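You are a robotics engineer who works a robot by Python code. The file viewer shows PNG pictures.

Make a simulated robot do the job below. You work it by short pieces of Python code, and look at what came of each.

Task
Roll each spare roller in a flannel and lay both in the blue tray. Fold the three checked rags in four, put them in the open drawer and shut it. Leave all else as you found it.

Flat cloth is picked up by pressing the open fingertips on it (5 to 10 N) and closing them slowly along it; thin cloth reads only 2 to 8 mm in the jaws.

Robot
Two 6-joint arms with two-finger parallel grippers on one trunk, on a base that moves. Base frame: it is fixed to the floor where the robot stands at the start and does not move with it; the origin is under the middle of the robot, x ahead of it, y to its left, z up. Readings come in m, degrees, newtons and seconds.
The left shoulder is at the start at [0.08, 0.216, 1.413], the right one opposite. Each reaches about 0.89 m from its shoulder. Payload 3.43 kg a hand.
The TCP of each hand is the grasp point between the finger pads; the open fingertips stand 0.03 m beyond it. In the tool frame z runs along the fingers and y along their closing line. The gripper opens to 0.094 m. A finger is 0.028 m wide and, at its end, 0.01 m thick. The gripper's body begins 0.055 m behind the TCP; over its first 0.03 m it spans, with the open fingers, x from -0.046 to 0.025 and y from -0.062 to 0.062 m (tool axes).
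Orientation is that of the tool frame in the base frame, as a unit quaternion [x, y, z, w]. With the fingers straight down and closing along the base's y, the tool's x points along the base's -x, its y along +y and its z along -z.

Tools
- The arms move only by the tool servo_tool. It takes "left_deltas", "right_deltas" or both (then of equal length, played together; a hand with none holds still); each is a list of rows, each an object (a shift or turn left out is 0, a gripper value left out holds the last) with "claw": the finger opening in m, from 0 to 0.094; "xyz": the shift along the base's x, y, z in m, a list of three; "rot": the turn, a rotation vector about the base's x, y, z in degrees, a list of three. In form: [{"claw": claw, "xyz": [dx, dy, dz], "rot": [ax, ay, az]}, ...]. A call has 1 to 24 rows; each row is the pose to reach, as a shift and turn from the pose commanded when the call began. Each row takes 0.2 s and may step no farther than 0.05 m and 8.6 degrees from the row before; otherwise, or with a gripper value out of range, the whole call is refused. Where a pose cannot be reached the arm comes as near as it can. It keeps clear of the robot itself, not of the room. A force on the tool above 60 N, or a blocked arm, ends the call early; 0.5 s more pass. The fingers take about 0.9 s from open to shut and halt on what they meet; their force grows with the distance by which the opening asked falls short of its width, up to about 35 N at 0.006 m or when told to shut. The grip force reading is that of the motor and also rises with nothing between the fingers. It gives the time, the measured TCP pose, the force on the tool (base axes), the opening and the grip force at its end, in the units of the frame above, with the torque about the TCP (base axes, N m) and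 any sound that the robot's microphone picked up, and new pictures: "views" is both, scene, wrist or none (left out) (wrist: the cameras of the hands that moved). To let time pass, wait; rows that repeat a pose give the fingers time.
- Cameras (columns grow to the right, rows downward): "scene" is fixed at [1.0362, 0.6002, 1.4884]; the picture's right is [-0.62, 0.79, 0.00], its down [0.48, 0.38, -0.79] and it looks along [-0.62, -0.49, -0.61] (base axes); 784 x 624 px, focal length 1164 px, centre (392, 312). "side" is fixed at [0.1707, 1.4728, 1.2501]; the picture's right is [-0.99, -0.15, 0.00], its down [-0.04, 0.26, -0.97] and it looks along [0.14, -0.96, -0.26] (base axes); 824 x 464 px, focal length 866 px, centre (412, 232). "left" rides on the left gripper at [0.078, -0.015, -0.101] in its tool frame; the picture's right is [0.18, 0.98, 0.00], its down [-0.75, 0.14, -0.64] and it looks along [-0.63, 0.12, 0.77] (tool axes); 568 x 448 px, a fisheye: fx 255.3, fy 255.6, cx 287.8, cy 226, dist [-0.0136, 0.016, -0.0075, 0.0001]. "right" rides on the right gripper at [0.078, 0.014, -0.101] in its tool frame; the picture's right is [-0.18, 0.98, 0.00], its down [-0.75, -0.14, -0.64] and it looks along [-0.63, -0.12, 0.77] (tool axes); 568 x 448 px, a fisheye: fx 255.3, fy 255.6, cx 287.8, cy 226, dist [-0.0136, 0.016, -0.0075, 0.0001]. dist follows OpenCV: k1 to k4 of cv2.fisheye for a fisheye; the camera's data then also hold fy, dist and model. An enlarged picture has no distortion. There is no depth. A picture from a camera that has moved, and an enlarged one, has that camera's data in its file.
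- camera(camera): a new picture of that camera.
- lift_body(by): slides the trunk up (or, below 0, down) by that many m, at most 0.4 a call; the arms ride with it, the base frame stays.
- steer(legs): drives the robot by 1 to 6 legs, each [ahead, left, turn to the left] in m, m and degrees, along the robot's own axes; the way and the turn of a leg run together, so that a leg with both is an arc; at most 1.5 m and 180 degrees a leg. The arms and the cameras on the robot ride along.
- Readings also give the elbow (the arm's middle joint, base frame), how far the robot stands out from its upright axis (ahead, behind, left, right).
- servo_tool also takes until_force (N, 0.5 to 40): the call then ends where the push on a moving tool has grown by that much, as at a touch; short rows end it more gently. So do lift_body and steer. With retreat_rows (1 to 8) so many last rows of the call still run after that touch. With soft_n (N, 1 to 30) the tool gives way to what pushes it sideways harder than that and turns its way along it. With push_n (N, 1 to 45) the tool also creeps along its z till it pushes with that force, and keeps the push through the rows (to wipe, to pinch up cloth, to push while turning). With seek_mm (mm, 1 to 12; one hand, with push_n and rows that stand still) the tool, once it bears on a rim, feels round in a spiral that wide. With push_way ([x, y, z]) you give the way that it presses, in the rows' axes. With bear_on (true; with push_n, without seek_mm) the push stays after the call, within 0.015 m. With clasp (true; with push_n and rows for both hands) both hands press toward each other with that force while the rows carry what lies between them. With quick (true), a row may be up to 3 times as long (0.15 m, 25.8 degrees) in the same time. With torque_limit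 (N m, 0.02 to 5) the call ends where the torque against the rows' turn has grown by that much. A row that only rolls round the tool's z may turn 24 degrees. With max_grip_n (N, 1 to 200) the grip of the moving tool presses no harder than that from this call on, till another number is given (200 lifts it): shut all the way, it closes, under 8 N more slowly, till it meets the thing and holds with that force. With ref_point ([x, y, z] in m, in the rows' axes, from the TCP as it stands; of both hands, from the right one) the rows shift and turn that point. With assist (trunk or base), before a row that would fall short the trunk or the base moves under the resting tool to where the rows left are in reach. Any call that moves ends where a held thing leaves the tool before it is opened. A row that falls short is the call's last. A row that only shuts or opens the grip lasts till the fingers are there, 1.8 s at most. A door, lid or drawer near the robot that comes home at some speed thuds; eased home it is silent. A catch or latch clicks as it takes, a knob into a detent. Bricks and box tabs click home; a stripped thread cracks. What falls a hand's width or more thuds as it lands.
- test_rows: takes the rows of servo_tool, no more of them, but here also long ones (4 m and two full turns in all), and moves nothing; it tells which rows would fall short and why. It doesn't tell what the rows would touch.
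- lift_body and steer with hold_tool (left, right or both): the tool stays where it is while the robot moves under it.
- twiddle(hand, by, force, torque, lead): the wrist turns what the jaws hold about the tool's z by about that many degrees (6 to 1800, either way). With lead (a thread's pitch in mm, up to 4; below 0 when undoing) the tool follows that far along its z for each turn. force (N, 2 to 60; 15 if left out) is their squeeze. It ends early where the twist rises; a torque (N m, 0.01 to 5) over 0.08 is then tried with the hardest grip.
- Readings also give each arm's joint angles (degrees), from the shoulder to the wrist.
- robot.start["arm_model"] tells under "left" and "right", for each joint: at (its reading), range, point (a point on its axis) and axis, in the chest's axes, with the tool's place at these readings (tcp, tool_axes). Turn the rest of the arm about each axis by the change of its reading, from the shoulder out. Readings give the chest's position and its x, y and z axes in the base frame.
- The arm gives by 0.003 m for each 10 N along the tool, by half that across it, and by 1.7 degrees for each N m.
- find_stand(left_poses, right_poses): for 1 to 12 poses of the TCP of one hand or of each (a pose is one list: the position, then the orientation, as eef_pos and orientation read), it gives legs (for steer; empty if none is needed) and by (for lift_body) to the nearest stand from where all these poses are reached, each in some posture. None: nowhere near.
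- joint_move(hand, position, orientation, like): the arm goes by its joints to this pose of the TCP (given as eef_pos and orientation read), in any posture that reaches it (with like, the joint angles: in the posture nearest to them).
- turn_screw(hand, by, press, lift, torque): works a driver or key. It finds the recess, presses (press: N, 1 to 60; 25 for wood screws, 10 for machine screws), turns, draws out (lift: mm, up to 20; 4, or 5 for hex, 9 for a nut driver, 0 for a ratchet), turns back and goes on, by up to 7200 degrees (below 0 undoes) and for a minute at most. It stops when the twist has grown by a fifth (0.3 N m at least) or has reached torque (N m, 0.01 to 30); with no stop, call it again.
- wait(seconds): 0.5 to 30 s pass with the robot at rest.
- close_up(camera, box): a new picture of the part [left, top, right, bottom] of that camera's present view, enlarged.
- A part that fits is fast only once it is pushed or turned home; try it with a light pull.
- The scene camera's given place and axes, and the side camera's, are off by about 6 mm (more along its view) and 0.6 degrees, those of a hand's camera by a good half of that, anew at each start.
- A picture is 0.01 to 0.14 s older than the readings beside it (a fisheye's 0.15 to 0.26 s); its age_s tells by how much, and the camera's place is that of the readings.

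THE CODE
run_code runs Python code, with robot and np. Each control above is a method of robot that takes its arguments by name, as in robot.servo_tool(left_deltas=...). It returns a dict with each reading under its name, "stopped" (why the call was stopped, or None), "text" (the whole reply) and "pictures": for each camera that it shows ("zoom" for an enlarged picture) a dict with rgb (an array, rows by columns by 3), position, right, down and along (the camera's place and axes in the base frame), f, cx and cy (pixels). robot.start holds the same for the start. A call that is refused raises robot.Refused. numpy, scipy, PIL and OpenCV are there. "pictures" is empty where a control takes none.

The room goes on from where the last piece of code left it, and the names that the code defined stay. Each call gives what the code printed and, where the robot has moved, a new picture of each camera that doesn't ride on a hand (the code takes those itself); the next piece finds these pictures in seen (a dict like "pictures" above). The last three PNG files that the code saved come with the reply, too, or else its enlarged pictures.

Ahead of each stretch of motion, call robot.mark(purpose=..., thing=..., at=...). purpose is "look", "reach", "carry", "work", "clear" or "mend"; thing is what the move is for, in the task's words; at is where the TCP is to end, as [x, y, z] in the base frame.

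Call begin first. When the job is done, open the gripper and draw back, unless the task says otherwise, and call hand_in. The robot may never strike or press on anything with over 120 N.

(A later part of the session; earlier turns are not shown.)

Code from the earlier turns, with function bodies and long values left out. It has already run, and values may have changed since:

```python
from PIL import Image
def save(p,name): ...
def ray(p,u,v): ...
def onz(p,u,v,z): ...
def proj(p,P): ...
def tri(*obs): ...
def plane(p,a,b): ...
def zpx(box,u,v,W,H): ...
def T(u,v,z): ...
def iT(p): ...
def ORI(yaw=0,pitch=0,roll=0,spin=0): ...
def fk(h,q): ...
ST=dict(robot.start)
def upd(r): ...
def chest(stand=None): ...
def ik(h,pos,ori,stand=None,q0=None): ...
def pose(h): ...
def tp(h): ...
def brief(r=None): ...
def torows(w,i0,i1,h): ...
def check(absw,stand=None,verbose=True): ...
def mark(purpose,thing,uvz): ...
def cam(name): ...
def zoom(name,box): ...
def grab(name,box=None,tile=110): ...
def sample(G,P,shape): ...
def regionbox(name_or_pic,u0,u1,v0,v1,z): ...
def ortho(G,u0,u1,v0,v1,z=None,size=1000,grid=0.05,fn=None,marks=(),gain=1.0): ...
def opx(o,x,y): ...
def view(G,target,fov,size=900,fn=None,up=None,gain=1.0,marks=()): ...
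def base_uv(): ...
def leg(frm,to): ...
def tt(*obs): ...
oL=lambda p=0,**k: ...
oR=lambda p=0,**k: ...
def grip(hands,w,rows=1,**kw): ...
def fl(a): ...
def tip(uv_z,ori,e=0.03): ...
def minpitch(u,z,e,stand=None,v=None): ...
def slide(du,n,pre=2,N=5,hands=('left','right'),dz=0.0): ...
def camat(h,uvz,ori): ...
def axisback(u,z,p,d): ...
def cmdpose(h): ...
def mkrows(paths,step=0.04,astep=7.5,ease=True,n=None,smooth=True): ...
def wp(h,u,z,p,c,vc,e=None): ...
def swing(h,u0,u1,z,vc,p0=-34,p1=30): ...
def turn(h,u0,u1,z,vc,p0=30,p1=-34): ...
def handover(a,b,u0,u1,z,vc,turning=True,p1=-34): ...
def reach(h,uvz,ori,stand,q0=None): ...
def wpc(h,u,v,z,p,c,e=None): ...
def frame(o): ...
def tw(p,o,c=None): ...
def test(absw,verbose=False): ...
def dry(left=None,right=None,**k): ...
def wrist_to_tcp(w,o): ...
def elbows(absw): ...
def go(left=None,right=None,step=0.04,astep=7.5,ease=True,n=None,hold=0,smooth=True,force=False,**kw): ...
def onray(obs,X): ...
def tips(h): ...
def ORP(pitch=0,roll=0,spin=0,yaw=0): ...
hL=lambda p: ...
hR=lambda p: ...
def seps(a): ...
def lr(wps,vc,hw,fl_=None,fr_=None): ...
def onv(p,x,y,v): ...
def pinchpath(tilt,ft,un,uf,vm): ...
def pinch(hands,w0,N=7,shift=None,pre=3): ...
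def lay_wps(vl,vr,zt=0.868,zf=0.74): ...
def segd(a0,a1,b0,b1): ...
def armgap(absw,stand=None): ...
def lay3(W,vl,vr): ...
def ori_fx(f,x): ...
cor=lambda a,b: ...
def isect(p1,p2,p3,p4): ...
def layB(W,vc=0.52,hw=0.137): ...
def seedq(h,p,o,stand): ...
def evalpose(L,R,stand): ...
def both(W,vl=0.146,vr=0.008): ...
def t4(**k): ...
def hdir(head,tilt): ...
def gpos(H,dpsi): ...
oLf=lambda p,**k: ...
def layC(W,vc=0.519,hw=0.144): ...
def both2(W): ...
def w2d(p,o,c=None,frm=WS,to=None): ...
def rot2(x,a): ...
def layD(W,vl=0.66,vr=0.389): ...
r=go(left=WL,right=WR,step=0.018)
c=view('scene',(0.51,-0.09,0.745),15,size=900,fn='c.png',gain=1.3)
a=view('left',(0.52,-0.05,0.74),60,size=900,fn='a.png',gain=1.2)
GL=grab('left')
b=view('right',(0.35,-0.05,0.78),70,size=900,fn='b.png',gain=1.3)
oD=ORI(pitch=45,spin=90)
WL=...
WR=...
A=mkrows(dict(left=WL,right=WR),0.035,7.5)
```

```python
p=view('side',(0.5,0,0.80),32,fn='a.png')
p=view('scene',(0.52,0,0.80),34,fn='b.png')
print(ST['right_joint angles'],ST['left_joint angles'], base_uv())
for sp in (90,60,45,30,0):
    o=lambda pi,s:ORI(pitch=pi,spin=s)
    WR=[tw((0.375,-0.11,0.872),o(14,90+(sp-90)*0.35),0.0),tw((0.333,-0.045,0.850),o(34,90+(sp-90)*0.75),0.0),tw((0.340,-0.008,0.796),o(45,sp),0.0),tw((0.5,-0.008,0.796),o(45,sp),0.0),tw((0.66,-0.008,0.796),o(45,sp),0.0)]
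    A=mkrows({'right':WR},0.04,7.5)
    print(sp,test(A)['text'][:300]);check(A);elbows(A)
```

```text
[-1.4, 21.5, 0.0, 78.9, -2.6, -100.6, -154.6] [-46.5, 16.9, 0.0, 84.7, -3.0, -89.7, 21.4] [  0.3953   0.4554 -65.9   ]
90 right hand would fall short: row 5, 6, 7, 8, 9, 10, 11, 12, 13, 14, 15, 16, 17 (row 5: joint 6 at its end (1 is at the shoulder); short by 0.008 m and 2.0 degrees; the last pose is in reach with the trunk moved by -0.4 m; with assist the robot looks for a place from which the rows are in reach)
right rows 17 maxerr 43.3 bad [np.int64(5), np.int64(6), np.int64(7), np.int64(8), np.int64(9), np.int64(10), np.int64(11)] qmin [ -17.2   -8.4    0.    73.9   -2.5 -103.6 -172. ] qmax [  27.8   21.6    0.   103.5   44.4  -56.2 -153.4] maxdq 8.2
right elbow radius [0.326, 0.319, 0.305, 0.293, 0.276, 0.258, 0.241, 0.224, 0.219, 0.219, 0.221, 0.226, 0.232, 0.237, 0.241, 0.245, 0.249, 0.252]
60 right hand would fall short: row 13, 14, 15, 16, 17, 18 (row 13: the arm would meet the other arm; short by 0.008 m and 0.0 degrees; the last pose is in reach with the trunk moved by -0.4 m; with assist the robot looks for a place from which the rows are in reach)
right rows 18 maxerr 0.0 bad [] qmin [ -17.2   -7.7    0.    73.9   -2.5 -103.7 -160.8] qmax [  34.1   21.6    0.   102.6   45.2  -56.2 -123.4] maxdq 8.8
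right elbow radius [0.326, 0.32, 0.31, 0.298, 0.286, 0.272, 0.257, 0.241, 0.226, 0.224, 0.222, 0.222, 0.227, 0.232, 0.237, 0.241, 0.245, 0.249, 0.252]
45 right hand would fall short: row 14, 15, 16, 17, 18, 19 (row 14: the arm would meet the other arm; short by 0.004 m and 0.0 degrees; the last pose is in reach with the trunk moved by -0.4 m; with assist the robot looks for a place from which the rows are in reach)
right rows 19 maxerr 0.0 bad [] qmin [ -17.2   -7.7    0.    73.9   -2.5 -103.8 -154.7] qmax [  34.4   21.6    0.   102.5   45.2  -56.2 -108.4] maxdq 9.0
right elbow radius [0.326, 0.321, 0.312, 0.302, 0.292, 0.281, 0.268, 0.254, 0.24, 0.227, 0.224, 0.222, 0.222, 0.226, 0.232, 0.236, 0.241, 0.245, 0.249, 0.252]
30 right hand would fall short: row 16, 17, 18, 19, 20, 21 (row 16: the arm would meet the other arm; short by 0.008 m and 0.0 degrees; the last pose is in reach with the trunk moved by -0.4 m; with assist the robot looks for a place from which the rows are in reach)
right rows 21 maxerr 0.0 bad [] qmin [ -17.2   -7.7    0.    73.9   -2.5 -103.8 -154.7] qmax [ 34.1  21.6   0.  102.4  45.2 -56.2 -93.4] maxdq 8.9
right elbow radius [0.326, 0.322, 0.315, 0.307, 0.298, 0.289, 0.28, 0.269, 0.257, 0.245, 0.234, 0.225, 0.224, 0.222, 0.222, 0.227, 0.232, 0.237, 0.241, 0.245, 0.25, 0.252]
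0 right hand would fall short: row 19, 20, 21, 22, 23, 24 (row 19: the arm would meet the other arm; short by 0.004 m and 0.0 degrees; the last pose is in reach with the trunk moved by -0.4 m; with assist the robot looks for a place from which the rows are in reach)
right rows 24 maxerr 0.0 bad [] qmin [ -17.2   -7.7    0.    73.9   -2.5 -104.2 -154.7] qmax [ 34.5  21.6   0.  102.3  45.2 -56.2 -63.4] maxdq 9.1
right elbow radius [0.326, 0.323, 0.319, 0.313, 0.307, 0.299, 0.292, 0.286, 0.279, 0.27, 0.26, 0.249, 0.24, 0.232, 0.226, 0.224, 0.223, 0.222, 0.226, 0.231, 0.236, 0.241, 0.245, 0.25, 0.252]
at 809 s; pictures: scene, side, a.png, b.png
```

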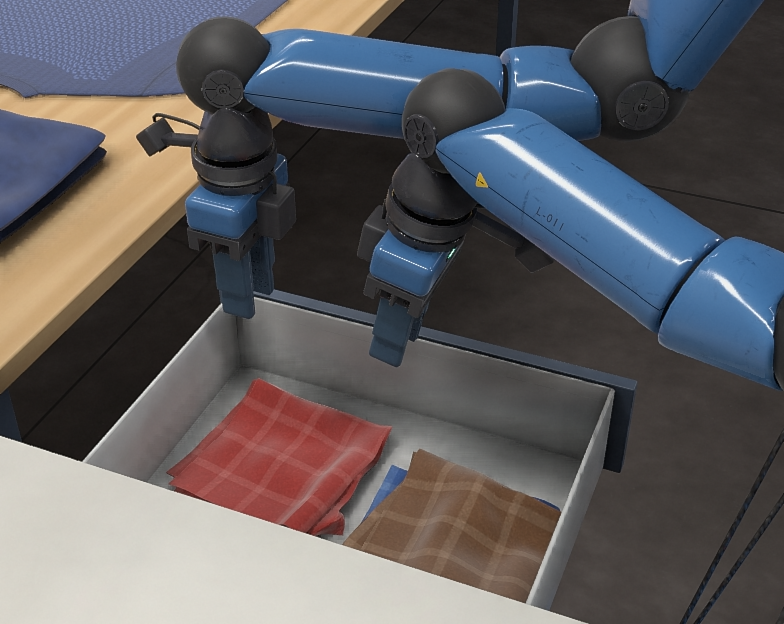

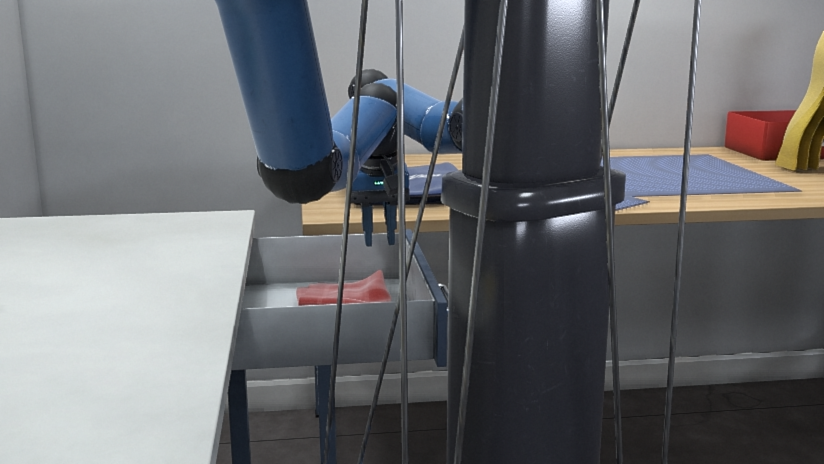

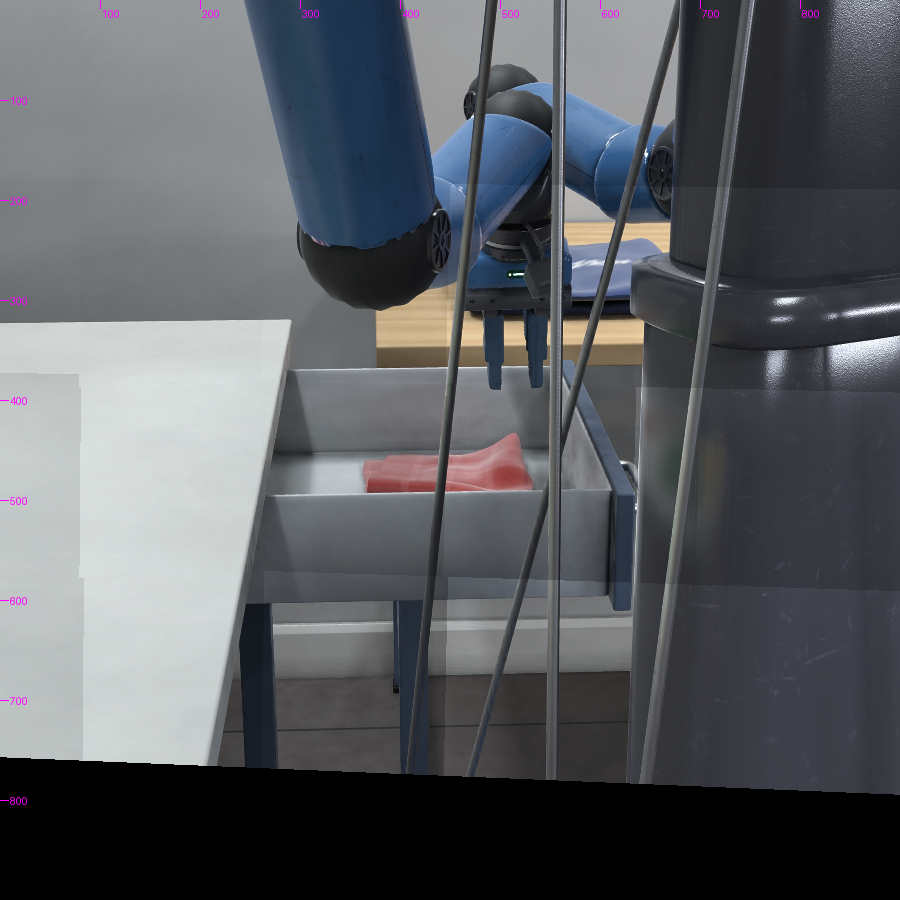

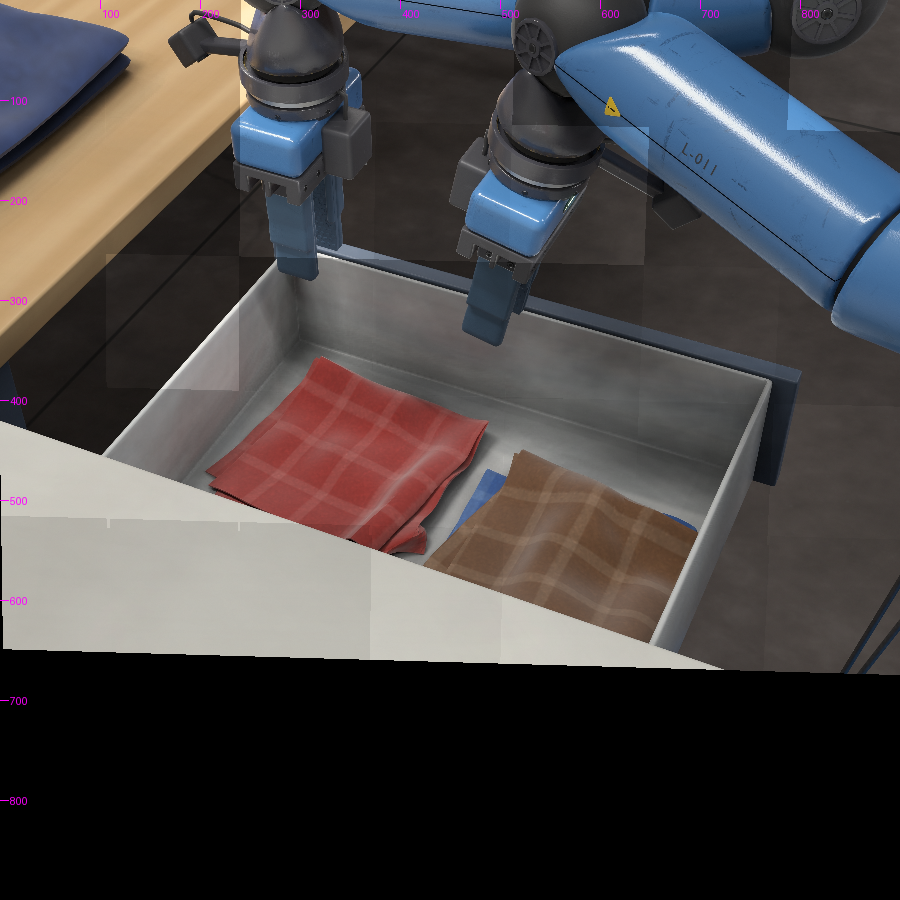

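```python
WL=[tw((0.50,0.04,0.90),ORI(roll=-18,spin=-90),0.06),tw((0.58,0.09,0.93),ORI(roll=-24,spin=-90),0.06),tw((0.63,0.12,0.94),ORI(roll=-28,spin=-90),0.06)]
for pi,sp,yaw in ((60,60,0),(65,60,0),(65,45,0),(65,60,-15),(65,75,-15),(65,90,-25),(70,60,-15)):
    o=lambda f:ORI(yaw=yaw*f,pitch=pi*f,spin=90+(sp-90)*f)
    WR=[tw((0.375,-0.11,0.875),o(0.3),0.0),tw((0.330,-0.045,0.845),o(0.75),0.0),tw((0.342,-0.008,0.793),o(1),0.0),tw((0.5,-0.008,0.793),o(1),0.0),tw((0.68,-0.008,0.793),o(1),0.0)]
    A=mkrows({'right':WR,'left':WL+[WL[-1]]*2},0.04,7.5)
    print(pi,sp,yaw,test(A)['text'][:200]);check(A);elbows({'right':A['right']});print(min(armgap(A)))
elbows({'left':A['left']})
```

```text
60 60 0 every row is in reach
right rows 20 maxerr 0.0 bad [] qmin [ -15.3   -5.2    0.    62.5   -2.5 -103.2 -170.8] qmax [  40.2   21.6    0.    99.8   65.1  -47.4 -146.8] maxdq 8.9
left rows 20 maxerr 0.0 bad [] qmin [-46.5 -15.1   0.   84.6  -5.7 -95.9  -1.8] qmax [-22.2  17.    0.  132.7   1.  -89.6  21.4] maxdq 7.8
right elbow radius [0.326, 0.32, 0.311, 0.301, 0.291, 0.281, 0.272, 0.261, 0.251, 0.243, 0.242, 0.243, 0.236, 0.233, 0.234, 0.237, 0.241, 0.246, 0.25, 0.255, 0.258]
0.089
65 60 0 right hand would fall short: row 11, 12 (row 11: joint 6 at its end (1 is at the shoulder); short by 0.01 m and 2.0 degrees; the last pose is in reach with the trunk moved by -0.35 m; with assist the 
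right rows 21 maxerr 5.9 bad [np.int64(11), np.int64(12)] qmin [ -14.2   -4.     0.    58.1   -2.5 -102.9 -172. ] qmax [  41.8   21.6    0.    99.1   75.2  -47.2 -154.7] maxdq 8.7
left rows 21 maxerr 0.0 bad [] qmin [-46.5 -15.1   0.   84.6  -5.7 -95.9  -1.8] qmax [-22.2  17.    0.  132.7   1.  -89.6  21.4] maxdq 7.3
right elbow radius [0.326, 0.321, 0.312, 0.303, 0.293, 0.285, 0.276, 0.267, 0.259, 0.251, 0.248, 0.25, 0.25, 0.244, 0.238, 0.238, 0.241, 0.245, 0.249, 0.253, 0.258, 0.261]
0.089
65 45 0 every row is in reach
right rows 22 maxerr 0.0 bad [] qmin [ -14.2   -4.     0.    58.1   -2.5 -103.1 -159.9] qmax [  42.2   21.6    0.    98.9   75.2  -47.2 -141.6] maxdq 8.8
left rows 22 maxerr 0.0 bad [] qmin [-46.5 -15.1   0.   84.6  -5.6 -95.9  -1.8] qmax [-22.2  17.    0.  132.7   1.  -89.6  21.4] maxdq 6.8
right elbow radius [0.326, 0.321, 0.313, 0.305, 0.296, 0.289, 0.282, 0.273, 0.265, 0.257, 0.251, 0.249, 0.253, 0.252, 0.244, 0.238, 0.238, 0.241, 0.245, 0.249, 0.253, 0.258, 0.261]
0.089
65 60 -15 every row is in reach
right rows 22 maxerr 0.0 bad [] qmin [ -20.8  -12.5    0.    66.7   -2.5 -102.3 -169. ] qmax [  44.5   21.6    0.   102.1   73.3  -28.2 -144.9] maxdq 10.5
left rows 22 maxerr 0.0 bad [] qmin [-46.5 -15.1   0.   84.6  -5.7 -95.9  -1.8] qmax [-22.2  17.    0.  132.7   1.  -89.6  21.4] maxdq 6.7
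right elbow radius [0.326, 0.321, 0.312, 0.302, 0.292, 0.281, 0.269, 0.256, 0.243, 0.23, 0.217, 0.207, 0.206, 0.203, 0.199, 0.202, 0.211, 0.219, 0.225, 0.23, 0.234, 0.236, 0.237]
0.089
65 75 -15 right hand would fall short: row 10, 11, 12, 13, 14 (row 10: joint 6 at its end (1 is at the shoulder); short by 0.025 m and 5.0 degrees; the last pose is in reach with the trunk moved by 0.05 m; with
right rows 21 maxerr 25.3 bad [np.int64(10), np.int64(11), np.int64(12), np.int64(13), np.int64(14), np.int64(15)] qmin [ -20.8  -13.     0.    66.7   -2.5 -102.2 -172. ] qmax [  41.4   21.6    0.   102.4   73.3  -28.2 -154.7] maxdq 9.6
left rows 21 maxerr 0.0 bad [] qmin [-46.5 -15.1   0.   84.6  -5.7 -95.9  -1.8] qmax [-22.2  17.    0.  132.7   1.  -89.6  21.4] maxdq 7.2
right elbow radius [0.326, 0.32, 0.31, 0.3, 0.289, 0.275, 0.261, 0.247, 0.233, 0.219, 0.206, 0.199, 0.198, 0.196, 0.201, 0.21, 0.219, 0.225, 0.23, 0.234, 0.236, 0.237]
0.089
65 90 -25 right hand would fall short: row 8, 9, 10, 11, 12, 13, 14, 15, 16 (row 8: joint 6 at its end (1 is at the shoulder); short by 0.008 m and 2.0 degrees; another posture of the arm reaches the last pose;
right rows 20 maxerr 46.3 bad [np.int64(8), np.int64(9), np.int64(10), np.int64(11), np.int64(12), np.int64(13), np.int64(14), np.int64(15), np.int64(16)] qmin [ -26.6  -19.1    0.    69.5   -2.5 -101.8 -172. ] qmax [  37.1   21.6    0.   104.9   71.   -14.4 -154.7] maxdq 10.6
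left rows 20 maxerr 0.0 bad [] qmin [-46.5 -15.1   0.   84.6  -5.7 -95.9  -1.8] qmax [-22.2  17.    0.  132.7   1.  -89.6  21.4] maxdq 7.6
right elbow radius [0.326, 0.319, 0.308, 0.295, 0.282, 0.264, 0.245, 0.226, 0.208, 0.189, 0.174, 0.171, 0.175, 0.188, 0.204, 0.216, 0.224, 0.228, 0.23, 0.23, 0.229]
0.089
70 60 -15 every row is in reach
right rows 22 maxerr 2.2 bad [np.int64(13)] qmin [ -20.1  -11.2    0.    62.1   -2.5 -102.1 -172. ] qmax [  45.8   21.6    0.   101.3   91.1  -28.6 -152.5] maxdq 11.1
left rows 22 maxerr 0.0 bad [] qmin [-46.5 -15.1   0.   84.6  -5.7 -95.9  -1.8] qmax [-22.2  17.    0.  132.7   1.  -89.6  21.4] maxdq 6.6
right elbow radius [0.326, 0.321, 0.312, 0.302, 0.292, 0.282, 0.27, 0.258, 0.245, 0.233, 0.222, 0.214, 0.213, 0.212, 0.207, 0.206, 0.211, 0.219, 0.226, 0.231, 0.235, 0.238, 0.239]
0.089
left elbow radius [0.21, 0.209, 0.209, 0.21, 0.212, 0.215, 0.219, 0.223, 0.226, 0.23, 0.234, 0.237, 0.239, 0.239, 0.239, 0.239, 0.239, 0.239, 0.239, 0.239, 0.239, 0.239, 0.239]
at 809 s; pictures: scene, side
```

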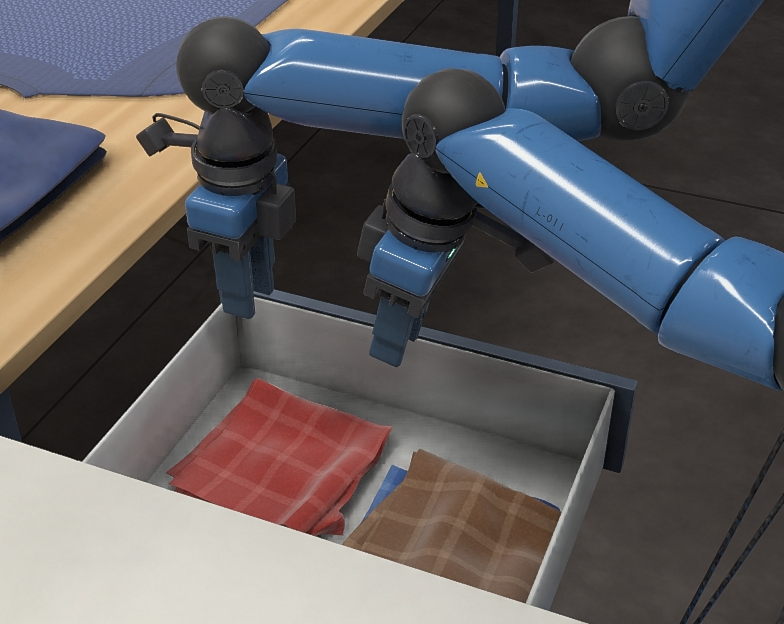

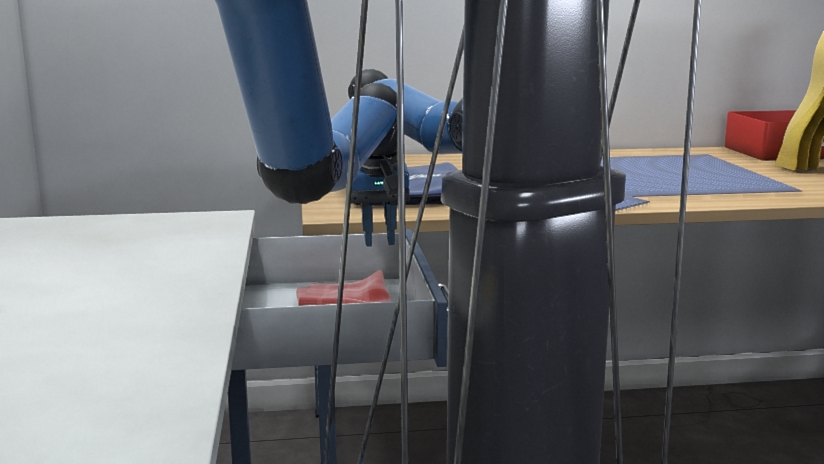

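```python
pi_,sp_=65,45
oD=lambda f:ORI(pitch=pi_*f,spin=90+(sp_-90)*f)
WR=[tw((0.375,-0.11,0.875),oD(0.3),0.0),tw((0.330,-0.045,0.845),oD(0.75),0.0),tw((0.342,-0.008,0.794),oD(1),0.0)]
A=mkrows({'right':WR,'left':WL},0.04,7.5)
q=ST['left_joint angles']
for p_,o_,c_ in A['left']: q,e=ik('left',T(*p_),o_,None,q)
f_=fk('left',q);print('left elbow z',f_[2][3],'wrist',f_[2][5])
print([np.round(p_+0.03*iT(o_.apply([0,0,1])),3).tolist() for p_,o_,c_ in A['right']])
assert f_[2][3][2]>0.96
mark('reach','drawer',WR[-1][0])
r=go(left=WL,right=WR,views='wrist')
print(r['text'])
print(tips('left'),tips('right'))
Image.fromarray(r['pictures']['right']['rgb']).save('a.png')
```

```text
left elbow z [ 0.0254  0.2377 -0.3594] wrist [ 0.3018  0.1249 -0.245 ]
[[0.429, -0.15, 0.855], [0.42, -0.144, 0.86], [0.403, -0.133, 0.868], [0.388, -0.122, 0.873], [0.375, -0.11, 0.875], [0.362, -0.097, 0.874], [0.349, -0.083, 0.869], [0.338, -0.069, 0.862], [0.331, -0.056, 0.853], [0.33, -0.042, 0.843], [0.333, -0.029, 0.827], [0.338, -0.015, 0.806], [0.342, -0.008, 0.794]]
Traceback (most recent call last):
  File "code310", line 10, in <module>
    assert f_[2][3][2]>0.96
           ^^^^^^^^^^^^^^^^
AssertionError
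at 809 s; pictures: none, as the robot has not moved
```

```python
mark('reach','drawer',WR[-1][0])
r=go(left=WL,right=WR,views='wrist')
print(r['text'])
print(tips('left'),tips('right'))
Image.fromarray(r['pictures']['right']['rgb']).save('a.png')
```

```text
clock: 812.3
left_eef_pos: [0.5666, 0.3043, 0.9667]
left_orientation: [0.583, 0.777, -0.146, 0.189]
left_contact_force: [0.1, -0.9, 0.9]
left_torque: [0.02, -0.06, -0.06]
left_opening: 0.0603
left_grip_force: 0.1
left_joint angles: [-22.2, -14.9, 0.0, 132.7, 1.3, -90.2, -1.7]
left_elbow: [0.448, 0.679, 1.033]
right_eef_pos: [0.305, 0.0799, 0.8068]
right_orientation: [-0.428, 0.726, -0.136, 0.521]
right_contact_force: [0.3, -0.8, -2.4]
right_torque: [0.37, -0.14, 0.35]
right_opening: 0.0
right_grip_force: 27.6
right_joint angles: [42.5, -1.6, 0.0, 73.0, 60.5, -97.5, -159.7]
right_elbow: [0.137, 0.318, 1.03]
left joints allow a turn about the tool's z of: [170.0, -170.0]
right joints allow a turn about the tool's z of: [330.0, -10.0]
trunk travel left (down, up): [-0.724, 0.116]
robot x, y, heading: [0.2526, 0.5476, -49.7]
stands out: [0.43, 0.35, 0.37, 0.49]
chest position: [0.2499, 0.5456, 1.3927]
chest axes: [[0.6487, -0.7611, -0.0002], [0.7611, 0.6487, 0.0], [0.0001, -0.0002, 1.0]]
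[0.6288 0.1202 0.9401] [ 0.3424 -0.0085  0.7942]
at 812 s; pictures: scene, side, a.png
```

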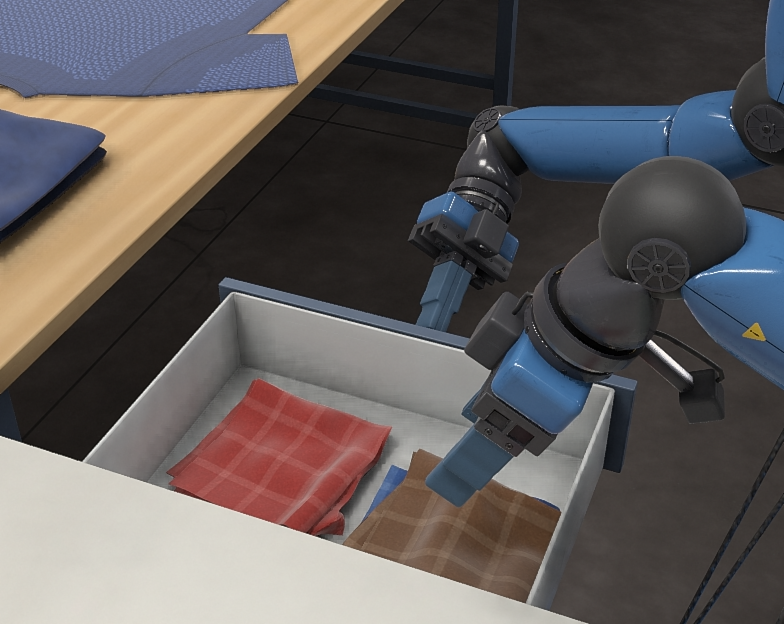

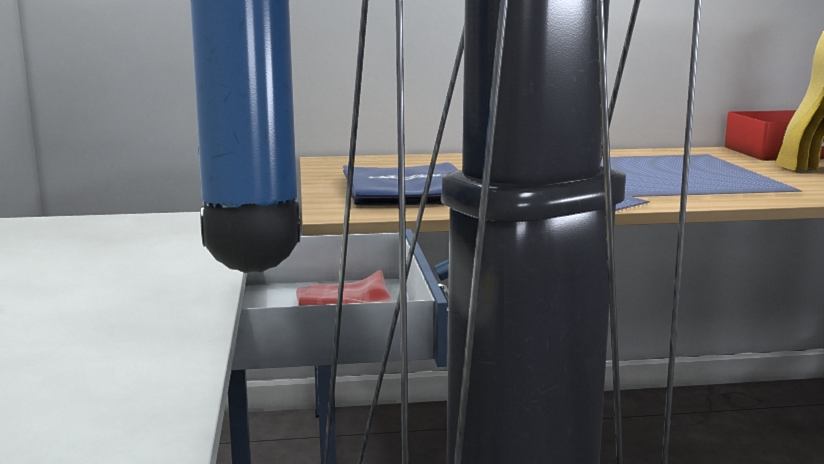

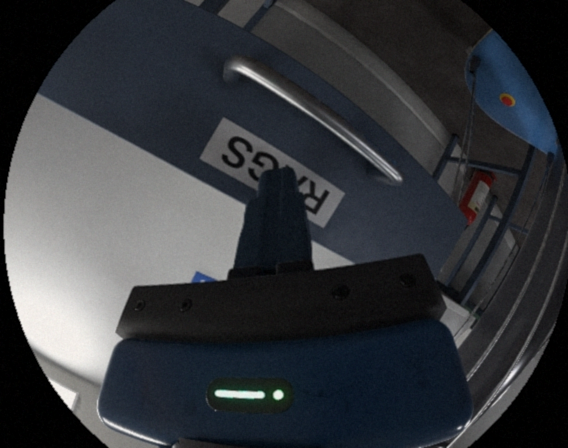

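```python
end=tw((0.605,-0.008,0.794),oD(1),0.0)
mark('work','drawer',tw((0.66,-0.008,0.794),oD(1))[0])
r=go(right=[end],n=20,views='wrist')
print(r['stopped']);print(r['text'][:900])
print(tips('right'))
Image.fromarray(r['pictures']['right']['rgb']).save('a.png')
```

```text
None
clock: 816.7
left_eef_pos: [0.5662, 0.3037, 0.9667]
left_orientation: [0.583, 0.777, -0.145, 0.189]
left_contact_force: [0.1, -0.7, 0.6]
left_torque: [-0.02, -0.08, -0.08]
left_opening: 0.0603
left_grip_force: 0.0
left_joint angles: [-22.3, -14.9, 0.0, 132.7, 1.1, -90.2, -1.6]
left_elbow: [0.448, 0.679, 1.033]
right_eef_pos: [0.5566, 0.1532, 0.8066]
right_orientation: [-0.43, 0.726, -0.135, 0.52]
right_contact_force: [-2.2, -5.0, 1.8]
right_torque: [0.2, 0.24, 0.13]
right_opening: 0.0
right_grip_force: 27.3
right_joint angles: [-4.3, 2.7, 0.0, 68.2, 72.1, -56.7, -142.4]
right_elbow: [0.176, 0.307, 1.033]
right joints allow a turn about the tool's z of: [310.0, -30.0]
trunk travel left (down, up): [-0.724, 0.116]
robot x, y, heading: [0.2526, 0.5475, -49.7]
stands out: [0.53, 0.35, 0.37, 0.36]
chest position: [0.2494, 0.5451, 1.3926]
chest axes: [[0.6486, -0.7611, -0.0002], [0.7611, 0.648
[ 0.6044 -0.0082  0.7939]
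at 817 s; pictures: scene, side, a.png
```

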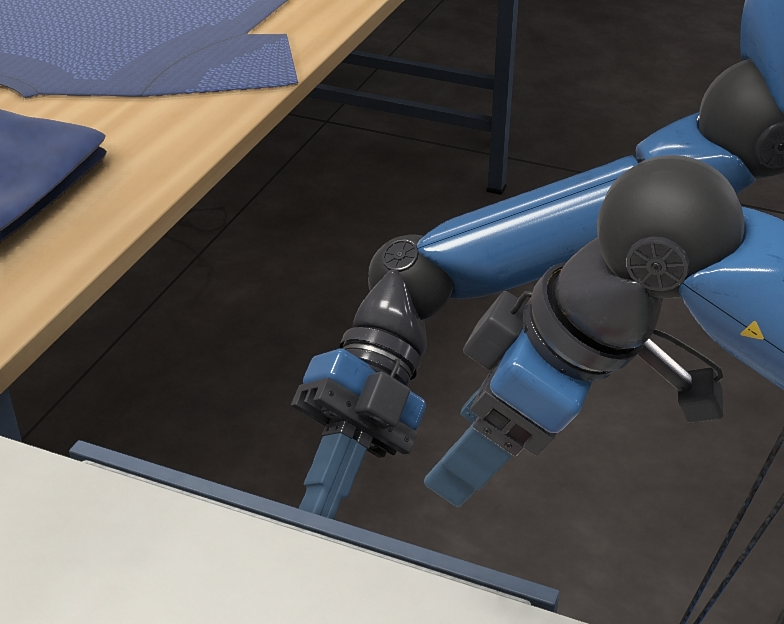

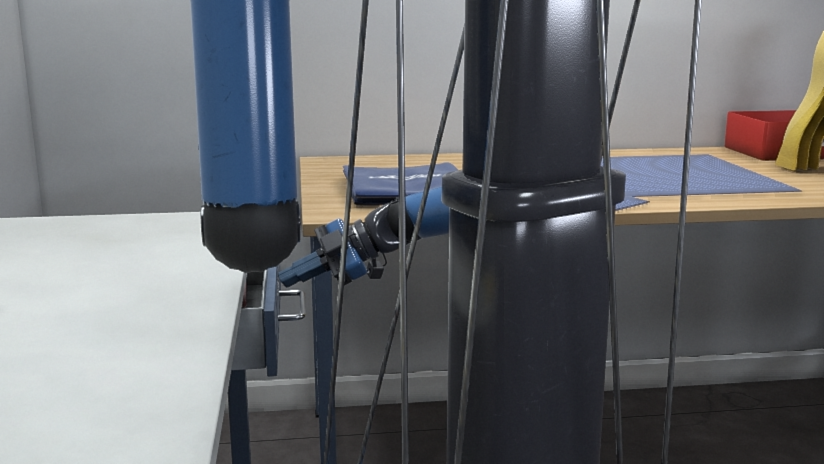

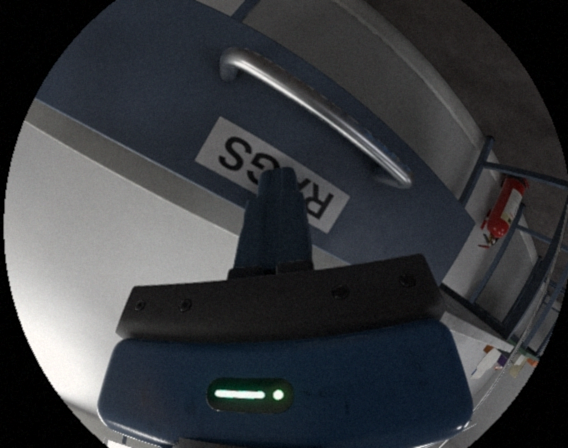

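```python
end=tw((0.690,-0.008,0.794),oD(1),0.0)
mark('work','drawer',tw((0.66,-0.008,0.794),oD(1))[0])
r=go(right=[end],n=18,ease=False,until_force=12,views='wrist')
print(r['stopped']);print(r['text'][:1000])
print(tips('right'), iT(np.array(r['right_contact_force'])))
Image.fromarray(r['pictures']['right']['rgb']).save('a.png')
p=view('side',(0.65,0,0.79),14,fn='b.png')
```

```text
stopped in row 13 (right hand): the force on the tool changed by as much as was asked; the commanded pose now lies on the row's line, as far along as the tool got
clock: 819.8
left_eef_pos: [0.5665, 0.3044, 0.9668]
left_orientation: [0.582, 0.777, -0.145, 0.19]
left_contact_force: [0.2, -0.9, -0.1]
left_torque: [-0.02, -0.04, -0.02]
left_opening: 0.0603
left_grip_force: 0.1
left_joint angles: [-22.3, -14.9, 0.0, 132.7, 1.1, -90.2, -1.6]
left_elbow: [0.448, 0.679, 1.033]
right_eef_pos: [0.6036, 0.1672, 0.8067]
right_orientation: [-0.43, 0.725, -0.135, 0.52]
right_contact_force: [-5.9, -3.4, -0.5]
right_torque: [0.28, 0.12, 0.0]
right_opening: 0.0
right_grip_force: 27.0
right_joint angles: [-10.9, 7.3, 0.0, 62.4, 73.7, -50.5, -141.5]
right_elbow: [0.203, 0.293, 1.038]
right joints allow a turn about the tool's z of: [310.0, -30.0]
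trunk travel left (down, up): [-0.724, 0.116]
robot x, y, heading: [0.2528, 0.5477, -49.6]
stands out: [0.55, 0.35, 0.37, 0.36]
chest position: [0.2495, 0.5458, 1.3927]
chest axes: [[0.649, -0.7608, 0.0002], [0.7608, 0.649, 0.0004], [-0.0004, -0.0001, 1.0]]
heard: thud
stopped in row 13 (right hand): the force on the too
[ 0.6535 -0.0079  0.794 ] [-6.6143 -1.619  -0.5   ]
at 820 s; pictures: scene, side, a.png, b.png
```

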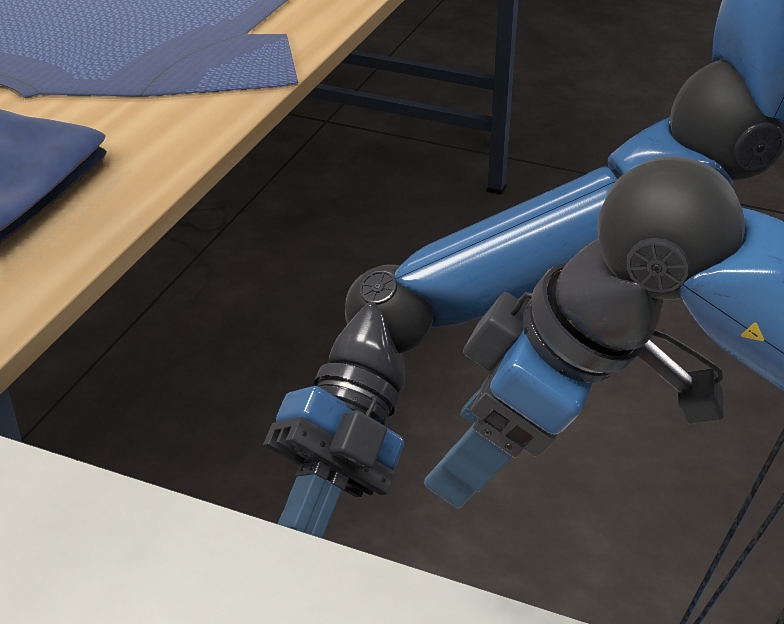

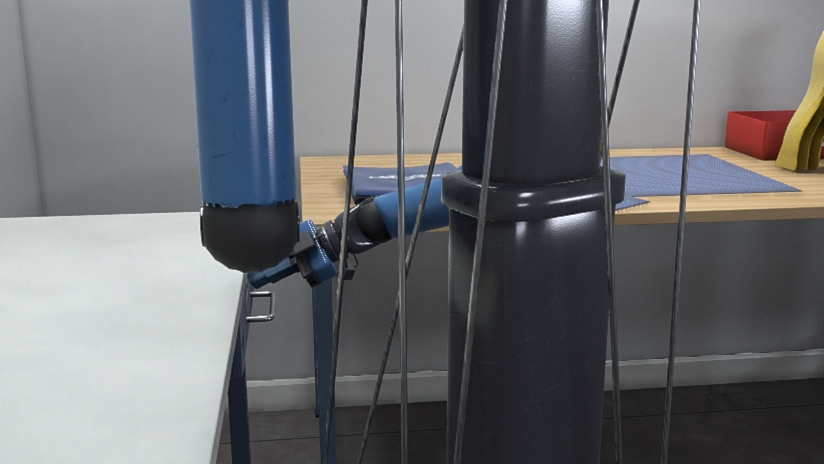

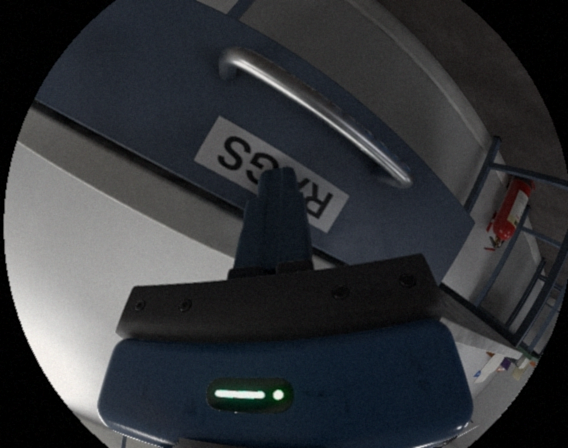

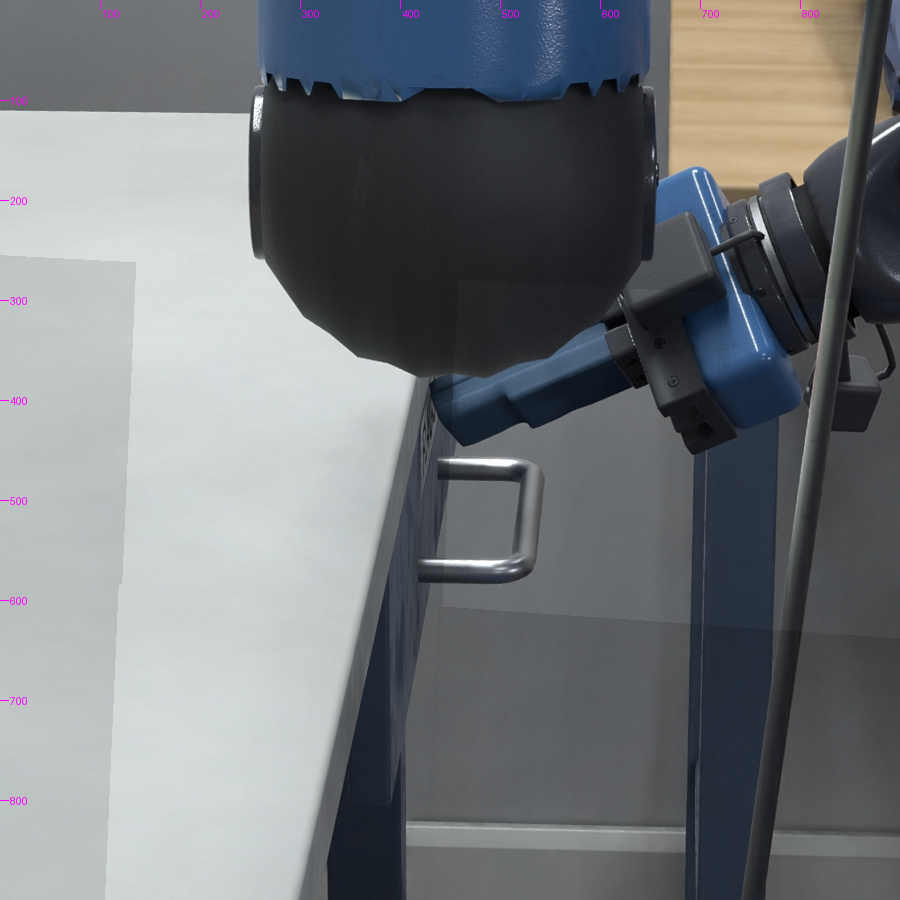

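```python
W=[tw((0.59,-0.008,0.812),oD(1),0.0),tw((0.50,-0.008,0.88),ORI(pitch=55,spin=45),0.06)]
mark('clear','drawer',W[-1][0])
r=go(right=W,step=0.03,views='wrist')
print(r['stopped']);print(r['text'][:1000])
print(tips('right'))
Image.fromarray(r['pictures']['right']['rgb']).save('a.png')
p=view('side',(0.65,0,0.79),14,fn='b.png')
p=view('right',(0.66,0,0.80),100,fn='c.png',gain=1.4)
```

```text
None
clock: 821.8
left_eef_pos: [0.5665, 0.3042, 0.9667]
left_orientation: [0.582, 0.777, -0.145, 0.19]
left_contact_force: [0.3, -0.4, -0.5]
left_torque: [-0.05, 0.02, -0.02]
left_opening: 0.0603
left_grip_force: 0.0
left_joint angles: [-22.3, -14.9, 0.0, 132.7, 1.1, -90.2, -1.6]
left_elbow: [0.448, 0.679, 1.033]
right_eef_pos: [0.4586, 0.1249, 0.8981]
right_orientation: [-0.45, 0.765, -0.111, 0.447]
right_contact_force: [1.7, -1.1, -0.5]
right_torque: [0.33, 0.33, 0.28]
right_opening: 0.06
right_grip_force: 0.1
right_joint angles: [9.5, -7.0, 0.0, 101.5, 53.3, -80.9, -122.3]
right_elbow: [0.134, 0.351, 1.029]
right joints allow a turn about the tool's z of: [290.0, -50.0]
trunk travel left (down, up): [-0.724, 0.116]
robot x, y, heading: [0.2526, 0.5476, -49.7]
stands out: [0.5, 0.35, 0.37, 0.36]
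chest position: [0.2497, 0.5457, 1.3927]
chest axes: [[0.6487, -0.7611, 0.0], [0.7611, 0.6487, 0.0001], [-0.0001, -0.0001, 1.0]]
[ 0.4998 -0.0079  0.8808]
at 822 s; pictures: scene, side, a.png, b.png, c.png
```

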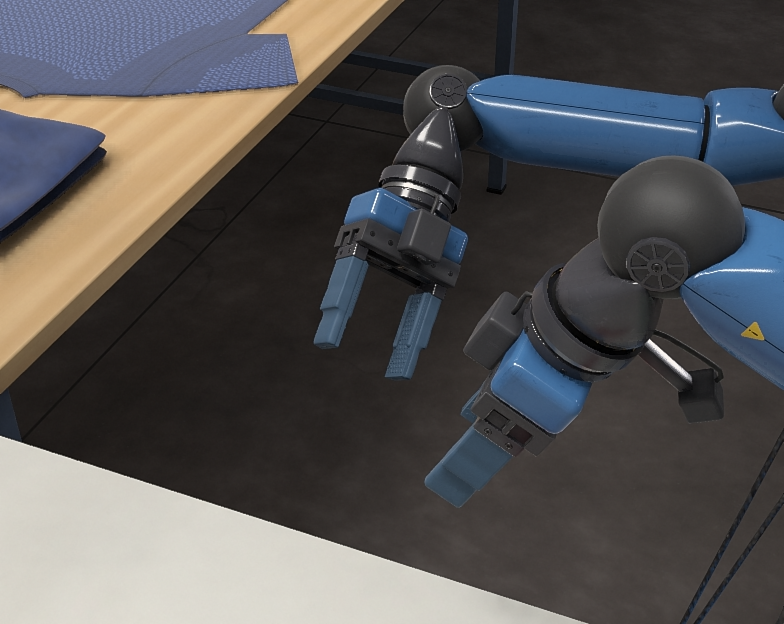

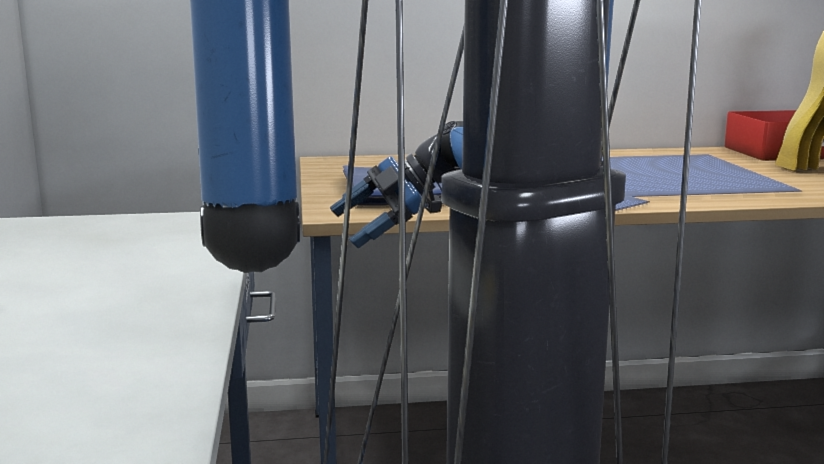

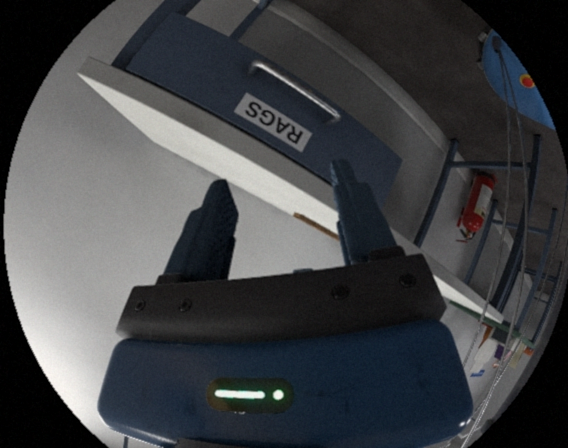

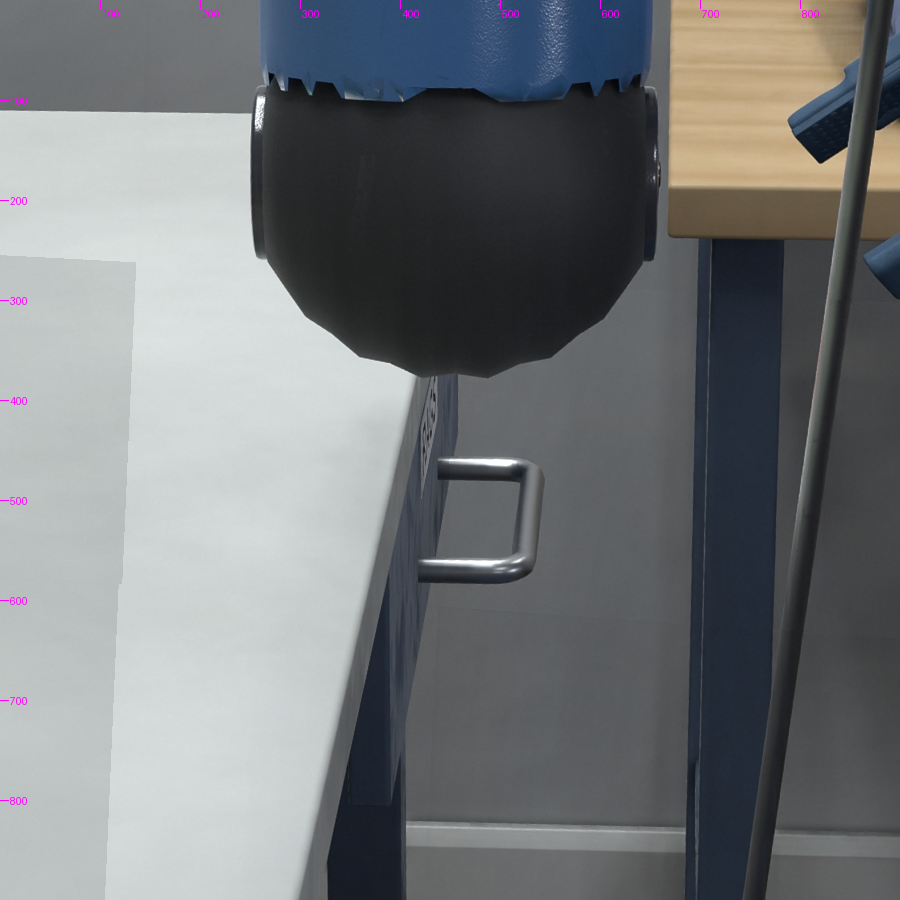

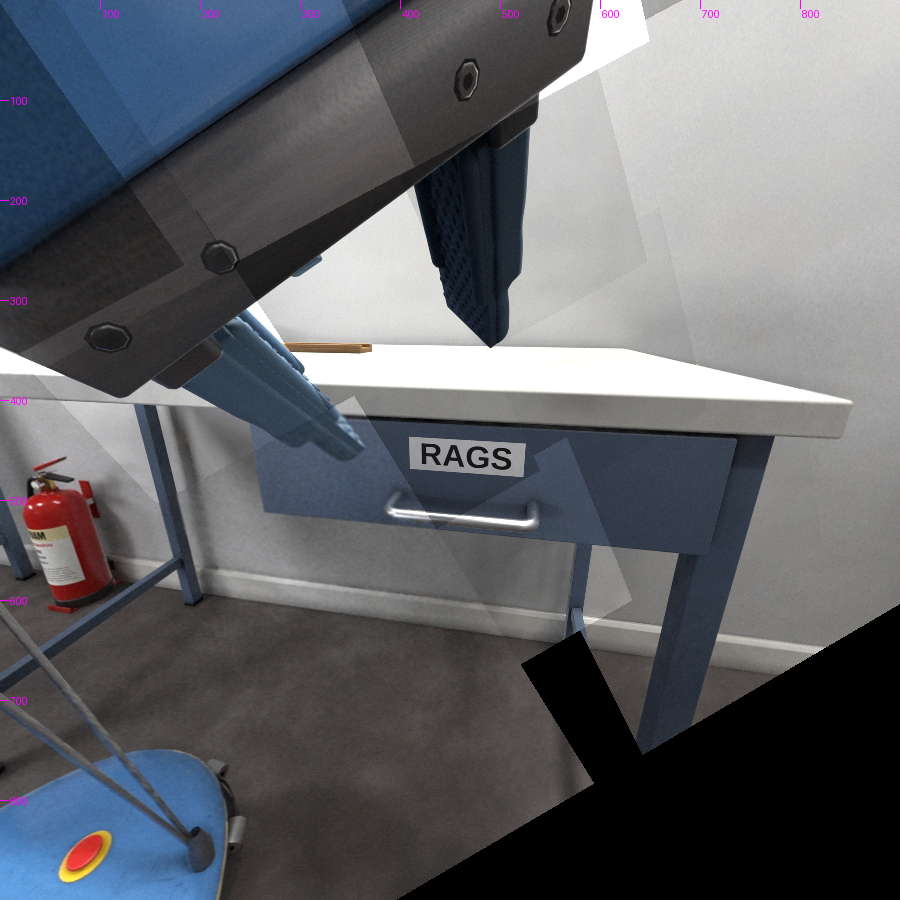

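```python
r=robot.camera(camera='left')
Image.fromarray(r['pictures']['left']['rgb']).resize((1136,896)).save('a.png')
```

```text
at 822 s; pictures: a.png
```

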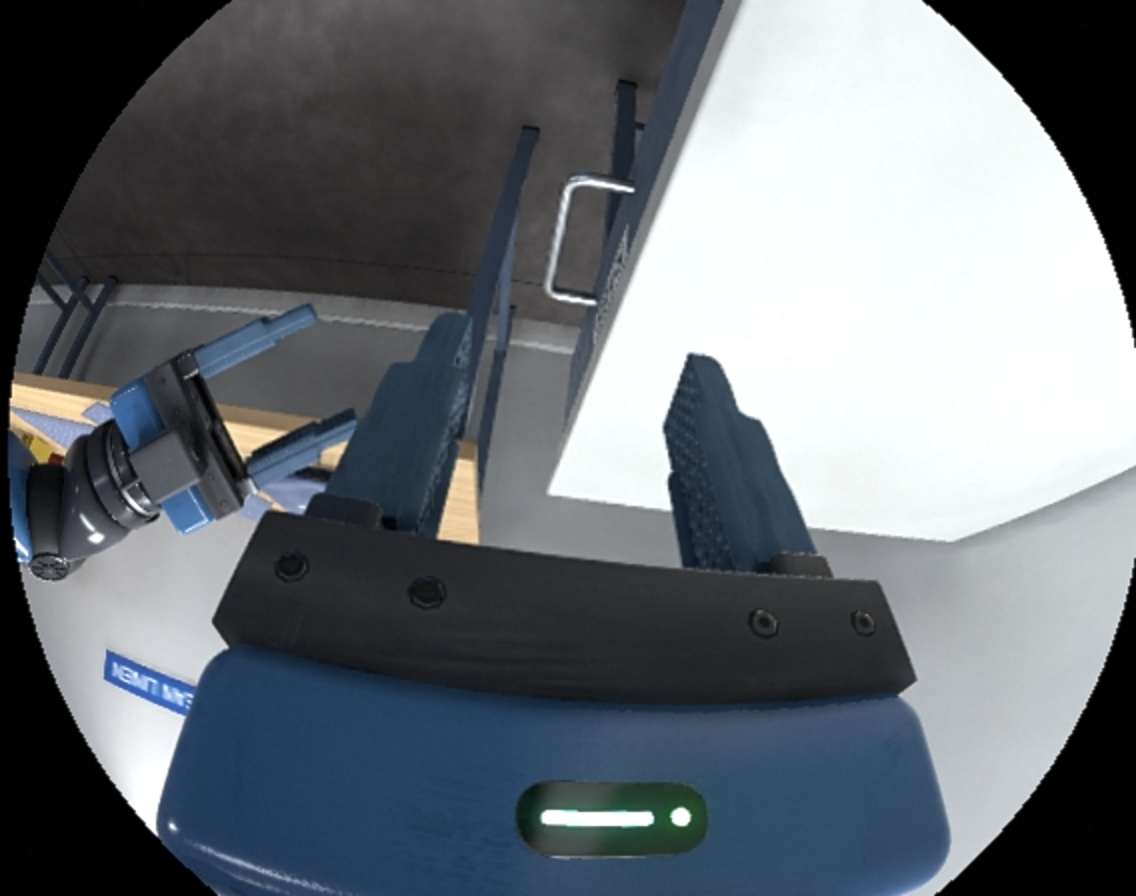

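Request:
hand_in()

```text
Handed in.
```

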